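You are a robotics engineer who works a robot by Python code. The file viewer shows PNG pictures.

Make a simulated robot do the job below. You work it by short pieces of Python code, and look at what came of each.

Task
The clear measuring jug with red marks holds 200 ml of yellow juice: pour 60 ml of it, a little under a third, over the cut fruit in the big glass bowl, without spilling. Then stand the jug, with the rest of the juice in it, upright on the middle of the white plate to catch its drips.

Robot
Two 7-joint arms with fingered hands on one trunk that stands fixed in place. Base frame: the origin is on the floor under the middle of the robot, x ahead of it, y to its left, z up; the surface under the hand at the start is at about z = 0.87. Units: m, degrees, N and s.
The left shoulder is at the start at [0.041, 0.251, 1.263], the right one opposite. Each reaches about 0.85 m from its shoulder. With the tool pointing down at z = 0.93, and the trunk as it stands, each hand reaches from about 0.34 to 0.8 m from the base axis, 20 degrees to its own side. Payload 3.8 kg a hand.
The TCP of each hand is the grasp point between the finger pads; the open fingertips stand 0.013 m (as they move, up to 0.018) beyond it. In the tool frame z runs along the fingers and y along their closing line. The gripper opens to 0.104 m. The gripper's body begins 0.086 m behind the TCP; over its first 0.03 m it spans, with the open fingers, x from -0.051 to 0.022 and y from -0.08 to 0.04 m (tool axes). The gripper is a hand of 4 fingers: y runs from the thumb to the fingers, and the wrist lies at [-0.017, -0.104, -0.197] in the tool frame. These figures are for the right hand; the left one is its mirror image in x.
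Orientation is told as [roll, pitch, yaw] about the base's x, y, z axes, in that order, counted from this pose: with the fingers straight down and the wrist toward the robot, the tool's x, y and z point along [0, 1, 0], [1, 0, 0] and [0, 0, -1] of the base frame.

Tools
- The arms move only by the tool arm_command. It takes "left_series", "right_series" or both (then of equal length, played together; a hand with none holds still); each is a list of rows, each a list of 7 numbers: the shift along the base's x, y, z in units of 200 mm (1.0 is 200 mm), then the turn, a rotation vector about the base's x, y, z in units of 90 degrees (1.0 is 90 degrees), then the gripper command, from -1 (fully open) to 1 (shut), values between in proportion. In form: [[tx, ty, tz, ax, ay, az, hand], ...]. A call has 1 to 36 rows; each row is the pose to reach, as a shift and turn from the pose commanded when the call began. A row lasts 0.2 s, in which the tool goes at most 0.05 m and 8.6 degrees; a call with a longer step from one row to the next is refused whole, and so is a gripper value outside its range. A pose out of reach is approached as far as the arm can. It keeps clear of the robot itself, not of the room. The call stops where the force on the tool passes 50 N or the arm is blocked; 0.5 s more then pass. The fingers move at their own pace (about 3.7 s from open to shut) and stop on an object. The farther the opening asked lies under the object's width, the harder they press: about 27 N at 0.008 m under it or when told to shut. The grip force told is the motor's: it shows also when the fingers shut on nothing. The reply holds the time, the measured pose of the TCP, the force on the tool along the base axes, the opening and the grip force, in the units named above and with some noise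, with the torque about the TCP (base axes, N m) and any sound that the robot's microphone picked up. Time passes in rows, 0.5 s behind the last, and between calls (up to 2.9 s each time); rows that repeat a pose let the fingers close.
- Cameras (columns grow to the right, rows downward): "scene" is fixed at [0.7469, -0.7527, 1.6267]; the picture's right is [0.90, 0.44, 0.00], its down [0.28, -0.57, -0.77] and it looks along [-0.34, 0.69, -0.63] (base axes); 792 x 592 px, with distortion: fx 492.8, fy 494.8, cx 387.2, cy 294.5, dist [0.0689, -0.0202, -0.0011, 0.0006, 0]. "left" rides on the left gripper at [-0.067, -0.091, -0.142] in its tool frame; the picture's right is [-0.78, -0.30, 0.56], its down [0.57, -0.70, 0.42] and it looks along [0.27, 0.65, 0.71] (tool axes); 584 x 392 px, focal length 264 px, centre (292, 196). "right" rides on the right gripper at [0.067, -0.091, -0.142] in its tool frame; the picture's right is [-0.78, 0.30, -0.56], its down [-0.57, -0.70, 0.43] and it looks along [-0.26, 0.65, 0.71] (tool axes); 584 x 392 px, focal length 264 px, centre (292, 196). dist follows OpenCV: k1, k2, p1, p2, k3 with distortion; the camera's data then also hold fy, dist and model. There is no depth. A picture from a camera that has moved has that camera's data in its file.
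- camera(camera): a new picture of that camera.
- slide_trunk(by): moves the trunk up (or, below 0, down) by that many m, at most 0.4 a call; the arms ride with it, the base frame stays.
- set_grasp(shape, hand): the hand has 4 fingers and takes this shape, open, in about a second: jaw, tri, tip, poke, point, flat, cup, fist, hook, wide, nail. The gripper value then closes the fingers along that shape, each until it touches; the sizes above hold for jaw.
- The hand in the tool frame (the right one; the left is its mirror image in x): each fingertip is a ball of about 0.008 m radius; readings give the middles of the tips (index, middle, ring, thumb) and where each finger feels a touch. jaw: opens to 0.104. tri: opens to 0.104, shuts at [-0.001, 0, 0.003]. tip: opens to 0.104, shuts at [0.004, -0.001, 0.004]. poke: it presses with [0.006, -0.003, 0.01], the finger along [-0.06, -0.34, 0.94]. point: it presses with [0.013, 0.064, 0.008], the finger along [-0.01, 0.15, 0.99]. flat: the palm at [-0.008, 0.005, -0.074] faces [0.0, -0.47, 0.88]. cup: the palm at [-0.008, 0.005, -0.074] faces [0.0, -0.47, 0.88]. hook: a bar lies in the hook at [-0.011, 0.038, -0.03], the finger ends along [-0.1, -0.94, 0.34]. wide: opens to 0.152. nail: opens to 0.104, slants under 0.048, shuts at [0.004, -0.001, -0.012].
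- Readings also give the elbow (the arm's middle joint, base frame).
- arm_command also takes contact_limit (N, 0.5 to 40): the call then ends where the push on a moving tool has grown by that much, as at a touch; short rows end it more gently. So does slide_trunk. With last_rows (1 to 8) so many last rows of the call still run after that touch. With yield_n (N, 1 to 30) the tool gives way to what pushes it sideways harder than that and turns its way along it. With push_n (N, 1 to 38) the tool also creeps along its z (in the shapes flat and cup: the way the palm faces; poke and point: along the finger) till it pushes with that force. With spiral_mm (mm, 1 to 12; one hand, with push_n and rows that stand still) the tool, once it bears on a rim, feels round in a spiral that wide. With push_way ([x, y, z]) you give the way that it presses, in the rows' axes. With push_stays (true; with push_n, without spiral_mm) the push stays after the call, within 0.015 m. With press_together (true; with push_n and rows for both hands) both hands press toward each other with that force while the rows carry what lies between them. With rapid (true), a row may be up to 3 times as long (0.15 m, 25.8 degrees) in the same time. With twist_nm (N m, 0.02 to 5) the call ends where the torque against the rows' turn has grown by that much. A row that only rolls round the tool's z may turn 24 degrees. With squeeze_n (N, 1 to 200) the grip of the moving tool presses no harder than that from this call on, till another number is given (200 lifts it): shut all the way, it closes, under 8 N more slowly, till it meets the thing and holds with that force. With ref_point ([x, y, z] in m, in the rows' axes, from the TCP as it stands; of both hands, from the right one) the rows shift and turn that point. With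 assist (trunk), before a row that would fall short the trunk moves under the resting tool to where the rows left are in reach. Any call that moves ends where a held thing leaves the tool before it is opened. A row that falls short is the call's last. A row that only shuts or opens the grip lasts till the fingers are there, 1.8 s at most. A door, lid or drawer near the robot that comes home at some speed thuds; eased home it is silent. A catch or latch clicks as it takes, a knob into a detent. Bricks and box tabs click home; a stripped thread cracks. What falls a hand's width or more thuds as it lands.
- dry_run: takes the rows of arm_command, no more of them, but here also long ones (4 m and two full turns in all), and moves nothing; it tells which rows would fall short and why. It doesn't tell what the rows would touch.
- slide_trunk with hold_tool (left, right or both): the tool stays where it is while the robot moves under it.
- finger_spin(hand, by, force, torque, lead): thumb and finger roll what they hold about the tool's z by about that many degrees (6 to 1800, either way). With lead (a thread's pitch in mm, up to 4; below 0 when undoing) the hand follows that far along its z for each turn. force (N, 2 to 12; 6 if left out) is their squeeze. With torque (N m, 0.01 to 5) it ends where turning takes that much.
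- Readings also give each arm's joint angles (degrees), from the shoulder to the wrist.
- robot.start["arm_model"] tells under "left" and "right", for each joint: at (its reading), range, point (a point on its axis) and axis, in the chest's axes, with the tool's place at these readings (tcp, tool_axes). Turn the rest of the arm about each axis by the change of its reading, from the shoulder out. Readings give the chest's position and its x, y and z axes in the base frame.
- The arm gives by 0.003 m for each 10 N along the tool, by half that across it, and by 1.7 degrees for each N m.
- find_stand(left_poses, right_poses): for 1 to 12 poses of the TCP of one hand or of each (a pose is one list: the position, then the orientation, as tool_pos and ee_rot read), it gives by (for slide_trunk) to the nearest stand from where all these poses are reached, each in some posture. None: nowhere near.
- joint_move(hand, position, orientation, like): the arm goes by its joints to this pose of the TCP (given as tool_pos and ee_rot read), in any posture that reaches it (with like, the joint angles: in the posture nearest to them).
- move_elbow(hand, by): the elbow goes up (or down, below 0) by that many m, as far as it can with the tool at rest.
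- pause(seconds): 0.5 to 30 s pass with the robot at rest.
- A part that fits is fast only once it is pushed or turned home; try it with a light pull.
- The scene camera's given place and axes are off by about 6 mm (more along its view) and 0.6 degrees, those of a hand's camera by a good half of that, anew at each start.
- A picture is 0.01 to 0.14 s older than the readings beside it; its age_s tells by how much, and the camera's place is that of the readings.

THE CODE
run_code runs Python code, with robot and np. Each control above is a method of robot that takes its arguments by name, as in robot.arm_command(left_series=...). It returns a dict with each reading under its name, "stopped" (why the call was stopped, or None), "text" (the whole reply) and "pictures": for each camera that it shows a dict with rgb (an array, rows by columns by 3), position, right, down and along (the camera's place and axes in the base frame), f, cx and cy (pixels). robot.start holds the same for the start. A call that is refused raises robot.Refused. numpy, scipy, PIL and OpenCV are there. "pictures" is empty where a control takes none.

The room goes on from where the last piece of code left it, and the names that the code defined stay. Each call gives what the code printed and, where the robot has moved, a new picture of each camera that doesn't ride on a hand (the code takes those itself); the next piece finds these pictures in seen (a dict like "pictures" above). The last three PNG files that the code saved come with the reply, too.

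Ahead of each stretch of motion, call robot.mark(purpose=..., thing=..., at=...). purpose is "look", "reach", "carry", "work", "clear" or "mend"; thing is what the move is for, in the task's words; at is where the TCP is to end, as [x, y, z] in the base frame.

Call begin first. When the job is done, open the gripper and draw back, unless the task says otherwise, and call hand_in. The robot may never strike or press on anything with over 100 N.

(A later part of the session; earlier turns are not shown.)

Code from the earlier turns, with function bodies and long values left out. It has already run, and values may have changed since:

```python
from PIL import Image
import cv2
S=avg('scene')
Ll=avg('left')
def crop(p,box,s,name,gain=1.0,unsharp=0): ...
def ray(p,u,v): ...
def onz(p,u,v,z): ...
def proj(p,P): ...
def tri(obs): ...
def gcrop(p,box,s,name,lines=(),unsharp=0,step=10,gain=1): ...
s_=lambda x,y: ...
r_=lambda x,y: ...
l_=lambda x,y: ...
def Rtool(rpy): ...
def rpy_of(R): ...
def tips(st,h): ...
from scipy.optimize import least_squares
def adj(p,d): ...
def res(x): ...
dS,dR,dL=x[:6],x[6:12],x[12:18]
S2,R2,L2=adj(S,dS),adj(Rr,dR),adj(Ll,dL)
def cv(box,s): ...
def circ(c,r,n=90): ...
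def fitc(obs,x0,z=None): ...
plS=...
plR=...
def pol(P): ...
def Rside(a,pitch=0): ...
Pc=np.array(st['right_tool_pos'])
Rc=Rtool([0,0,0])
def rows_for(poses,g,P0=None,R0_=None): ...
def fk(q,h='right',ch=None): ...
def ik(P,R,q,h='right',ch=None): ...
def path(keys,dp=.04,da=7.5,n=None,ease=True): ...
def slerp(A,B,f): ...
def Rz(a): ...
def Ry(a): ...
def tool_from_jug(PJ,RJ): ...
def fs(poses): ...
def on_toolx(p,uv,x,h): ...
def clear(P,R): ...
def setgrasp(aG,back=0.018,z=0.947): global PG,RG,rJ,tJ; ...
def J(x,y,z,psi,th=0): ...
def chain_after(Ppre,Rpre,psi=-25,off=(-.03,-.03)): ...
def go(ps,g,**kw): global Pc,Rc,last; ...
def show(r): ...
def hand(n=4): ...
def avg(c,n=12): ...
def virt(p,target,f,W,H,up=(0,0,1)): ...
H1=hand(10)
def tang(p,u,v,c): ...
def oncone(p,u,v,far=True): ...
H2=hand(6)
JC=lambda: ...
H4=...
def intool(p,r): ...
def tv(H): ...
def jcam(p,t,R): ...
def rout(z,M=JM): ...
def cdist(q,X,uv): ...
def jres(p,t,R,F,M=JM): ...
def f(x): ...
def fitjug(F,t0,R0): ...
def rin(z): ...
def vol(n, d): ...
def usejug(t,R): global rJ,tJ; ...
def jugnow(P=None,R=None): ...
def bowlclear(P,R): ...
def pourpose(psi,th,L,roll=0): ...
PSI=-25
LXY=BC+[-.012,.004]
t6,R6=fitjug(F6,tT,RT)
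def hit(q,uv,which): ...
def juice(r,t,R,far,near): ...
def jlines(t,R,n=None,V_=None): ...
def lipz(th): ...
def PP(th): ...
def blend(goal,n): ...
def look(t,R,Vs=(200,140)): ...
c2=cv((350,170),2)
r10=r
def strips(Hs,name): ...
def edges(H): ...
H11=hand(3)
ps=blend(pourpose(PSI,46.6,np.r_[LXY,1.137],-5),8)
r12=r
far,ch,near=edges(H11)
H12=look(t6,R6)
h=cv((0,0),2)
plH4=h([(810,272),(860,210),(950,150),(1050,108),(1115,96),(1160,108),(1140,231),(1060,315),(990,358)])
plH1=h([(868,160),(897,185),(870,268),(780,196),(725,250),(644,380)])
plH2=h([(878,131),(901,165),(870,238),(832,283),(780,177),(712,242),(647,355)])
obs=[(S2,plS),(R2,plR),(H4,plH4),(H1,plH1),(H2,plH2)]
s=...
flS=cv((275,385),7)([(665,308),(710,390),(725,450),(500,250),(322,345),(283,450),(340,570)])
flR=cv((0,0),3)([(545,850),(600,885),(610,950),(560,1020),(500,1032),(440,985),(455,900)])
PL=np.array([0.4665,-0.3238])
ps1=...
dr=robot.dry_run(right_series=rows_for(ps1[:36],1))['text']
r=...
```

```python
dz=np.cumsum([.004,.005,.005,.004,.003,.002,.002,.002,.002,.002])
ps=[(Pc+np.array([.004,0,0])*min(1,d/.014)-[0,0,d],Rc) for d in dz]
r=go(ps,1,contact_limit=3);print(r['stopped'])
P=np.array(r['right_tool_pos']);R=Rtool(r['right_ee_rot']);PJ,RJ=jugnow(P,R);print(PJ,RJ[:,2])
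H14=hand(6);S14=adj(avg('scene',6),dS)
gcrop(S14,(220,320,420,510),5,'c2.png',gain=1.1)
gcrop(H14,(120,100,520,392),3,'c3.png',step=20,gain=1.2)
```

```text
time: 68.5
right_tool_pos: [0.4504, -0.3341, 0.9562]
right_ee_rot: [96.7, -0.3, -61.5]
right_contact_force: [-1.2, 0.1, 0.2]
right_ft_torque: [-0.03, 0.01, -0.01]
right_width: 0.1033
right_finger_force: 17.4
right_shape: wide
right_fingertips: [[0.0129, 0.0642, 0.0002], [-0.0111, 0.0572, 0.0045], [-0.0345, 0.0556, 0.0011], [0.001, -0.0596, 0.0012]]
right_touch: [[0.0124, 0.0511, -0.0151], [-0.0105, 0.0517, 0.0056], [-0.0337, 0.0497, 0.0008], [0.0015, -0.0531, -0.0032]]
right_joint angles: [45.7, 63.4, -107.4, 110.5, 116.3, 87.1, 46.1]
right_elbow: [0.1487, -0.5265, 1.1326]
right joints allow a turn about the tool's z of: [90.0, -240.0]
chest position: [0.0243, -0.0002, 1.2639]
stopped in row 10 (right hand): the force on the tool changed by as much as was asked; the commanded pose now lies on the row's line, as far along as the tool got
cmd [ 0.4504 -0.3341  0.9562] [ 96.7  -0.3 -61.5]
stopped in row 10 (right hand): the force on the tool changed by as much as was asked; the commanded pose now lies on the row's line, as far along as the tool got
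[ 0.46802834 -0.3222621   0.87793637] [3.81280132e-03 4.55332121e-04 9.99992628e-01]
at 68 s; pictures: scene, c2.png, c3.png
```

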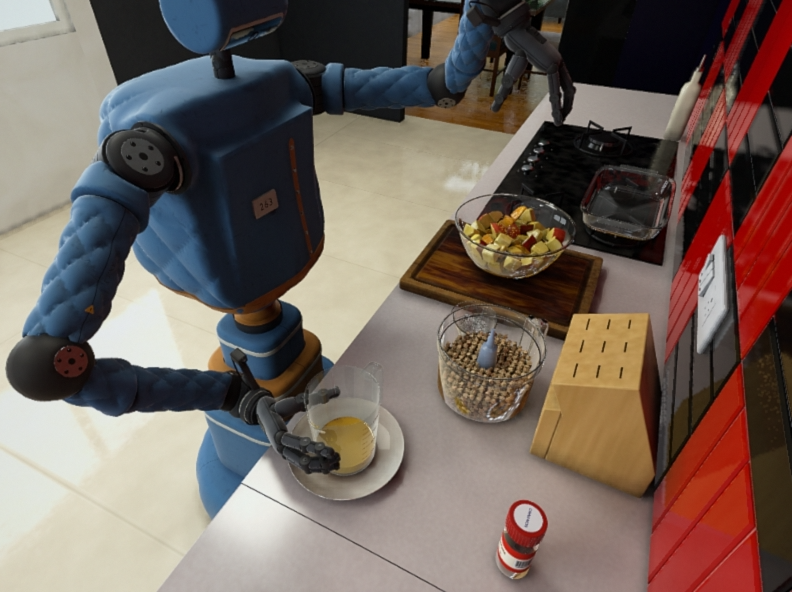

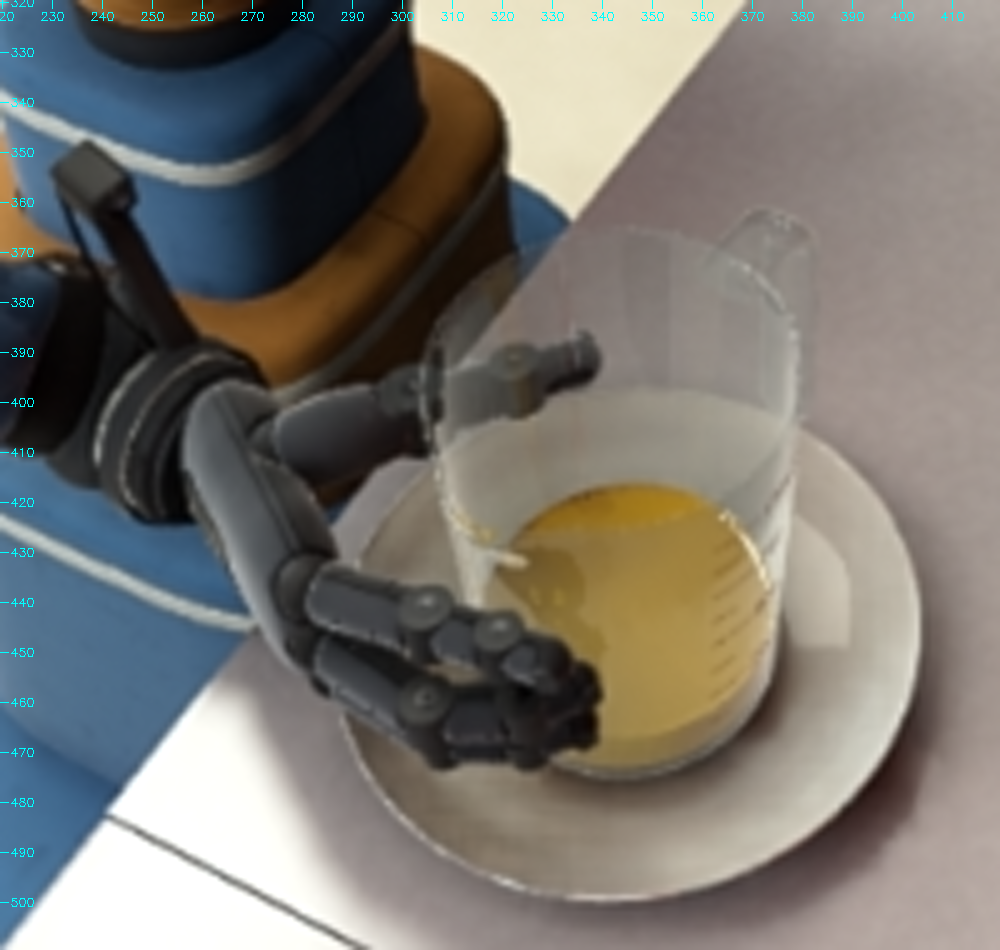

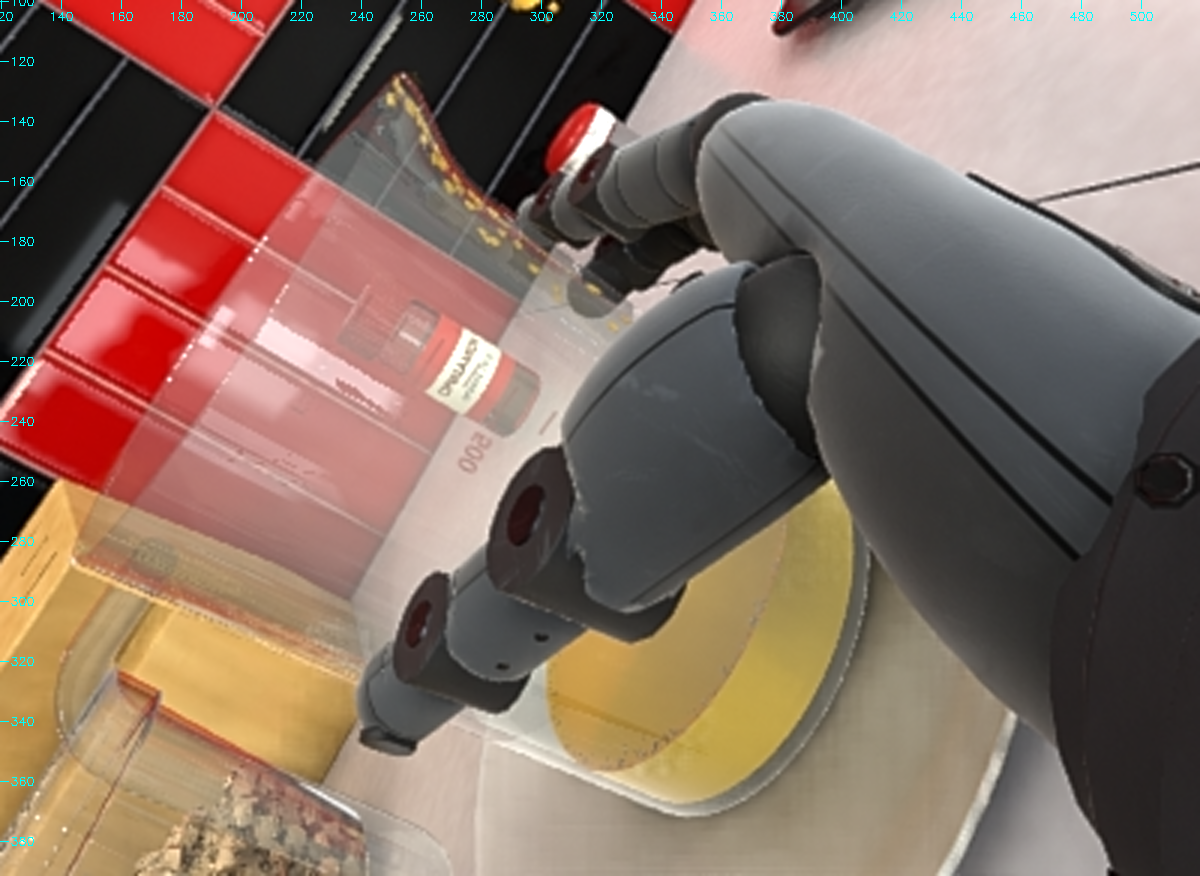

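```python
a_=np.array([np.cos(np.radians(28.5)),np.sin(np.radians(28.5)),0])
ps=[(Pc,Rc)]*2+path([(Pc,Rc),(Pc-.05*a_+[0,0,.012],Rside(28.5,-3)),(Pc-.14*a_+[0,-.01,.045],Rside(30))],dp=.03)
dr=robot.dry_run(right_series=rows_for(ps,-1))['text'];print(dr)
if dr.startswith('every'):
    robot.mark(purpose="clear",thing="measuring jug",at=[float(v) for v in ps[-1][0]])
    r=go(ps,-1)
    H15=hand(6);S15=adj(avg('scene',8),dS);L15=avg('left',6)
    gcrop(S15,(270,350,420,510),6,'c1.png',[(circ([.465,-.3235,.879],.0505),(0,255,255))],gain=1.1)
    gcrop(H15,(0,0,584,392),2,'c2.png',step=20)
    A=np.hstack([cv2.resize(x['rgb'][170:350,390:620],None,fx=3,fy=3,interpolation=cv2.INTER_CUBIC) for x in (S,S15)])
    B=np.hstack([cv2.resize(x['rgb'][200:392,260:490],None,fx=3,fy=3,interpolation=cv2.INTER_CUBIC) for x in (Ll,L15)])
    Image.fromarray(np.vstack([A,B])).save('c3.png')
```

```text
every row is in reach
right fingertips at the last pose, as now bent (base frame): [[0.359, -0.467, 1.013], [0.359, -0.459, 0.989], [0.356, -0.46, 0.966], [0.298, -0.359, 1.001]]
time: 72.3
right_tool_pos: [0.3261, -0.4126, 1.0006]
right_ee_rot: [90.0, 0.3, -60.2]
right_contact_force: [-0.4, 0.1, -0.6]
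right_ft_torque: [-0.01, -0.02, -0.03]
right_width: 0.151
right_finger_force: 0.1
right_shape: wide
right_fingertips: [[0.0155, 0.0828, -0.0133], [-0.0115, 0.0841, -0.0137], [-0.0369, 0.0827, -0.0166], [0.0001, -0.0839, -0.0132]]
right_joint angles: [38.2, 90.3, -112.6, 127.0, 103.1, 84.4, 51.9]
right_elbow: [0.046, -0.5707, 1.2359]
right joints allow a turn about the tool's z of: [70.0, -360.0]
chest position: [0.0233, -0.0009, 1.2625]
cmd [ 0.3274 -0.4109  1.0012] [ 90.  -0. -60.]
at 72 s; pictures: scene, c1.png, c2.png, c3.png
```

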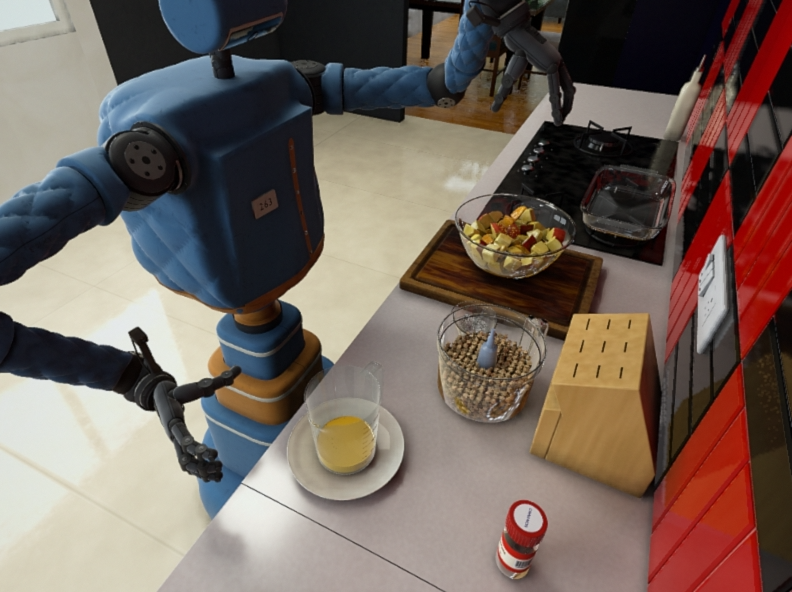

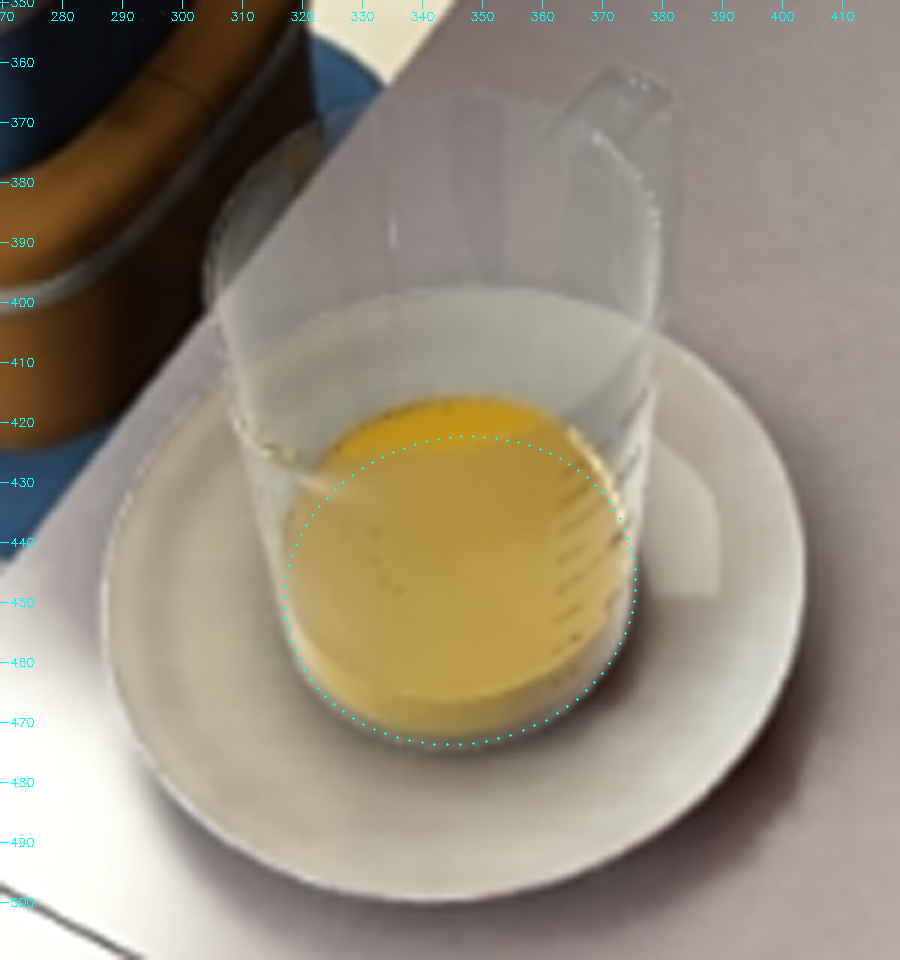

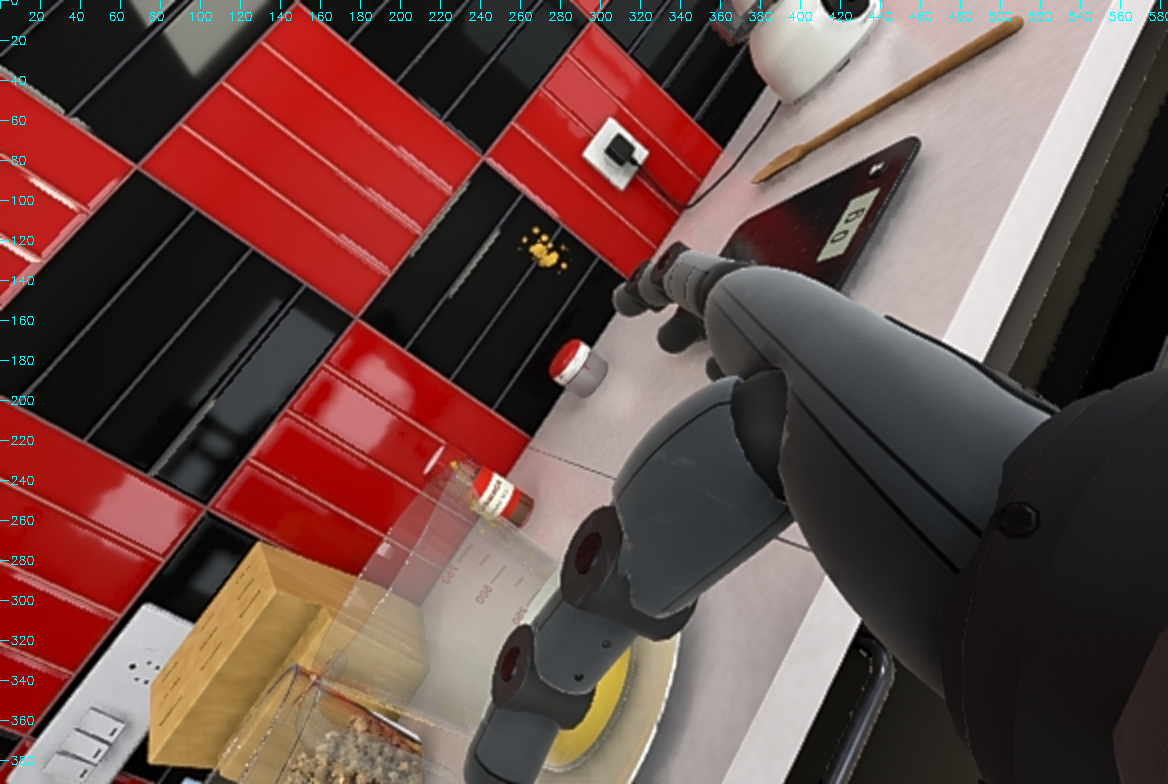

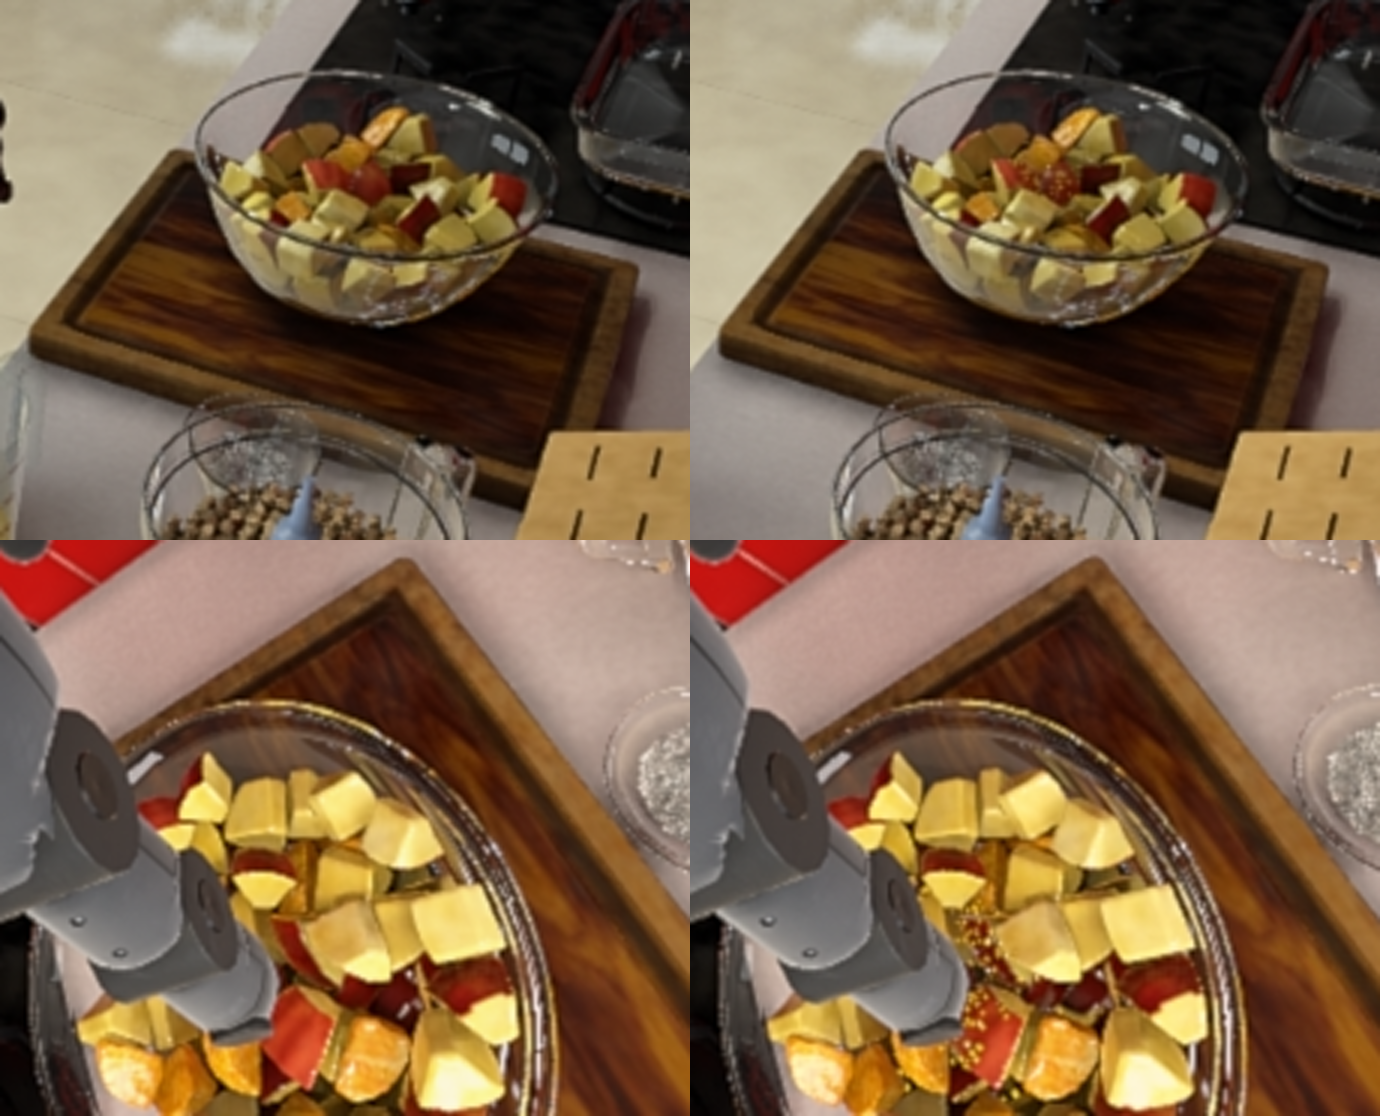

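Request:
hand_in()

```text
Handed in.
```

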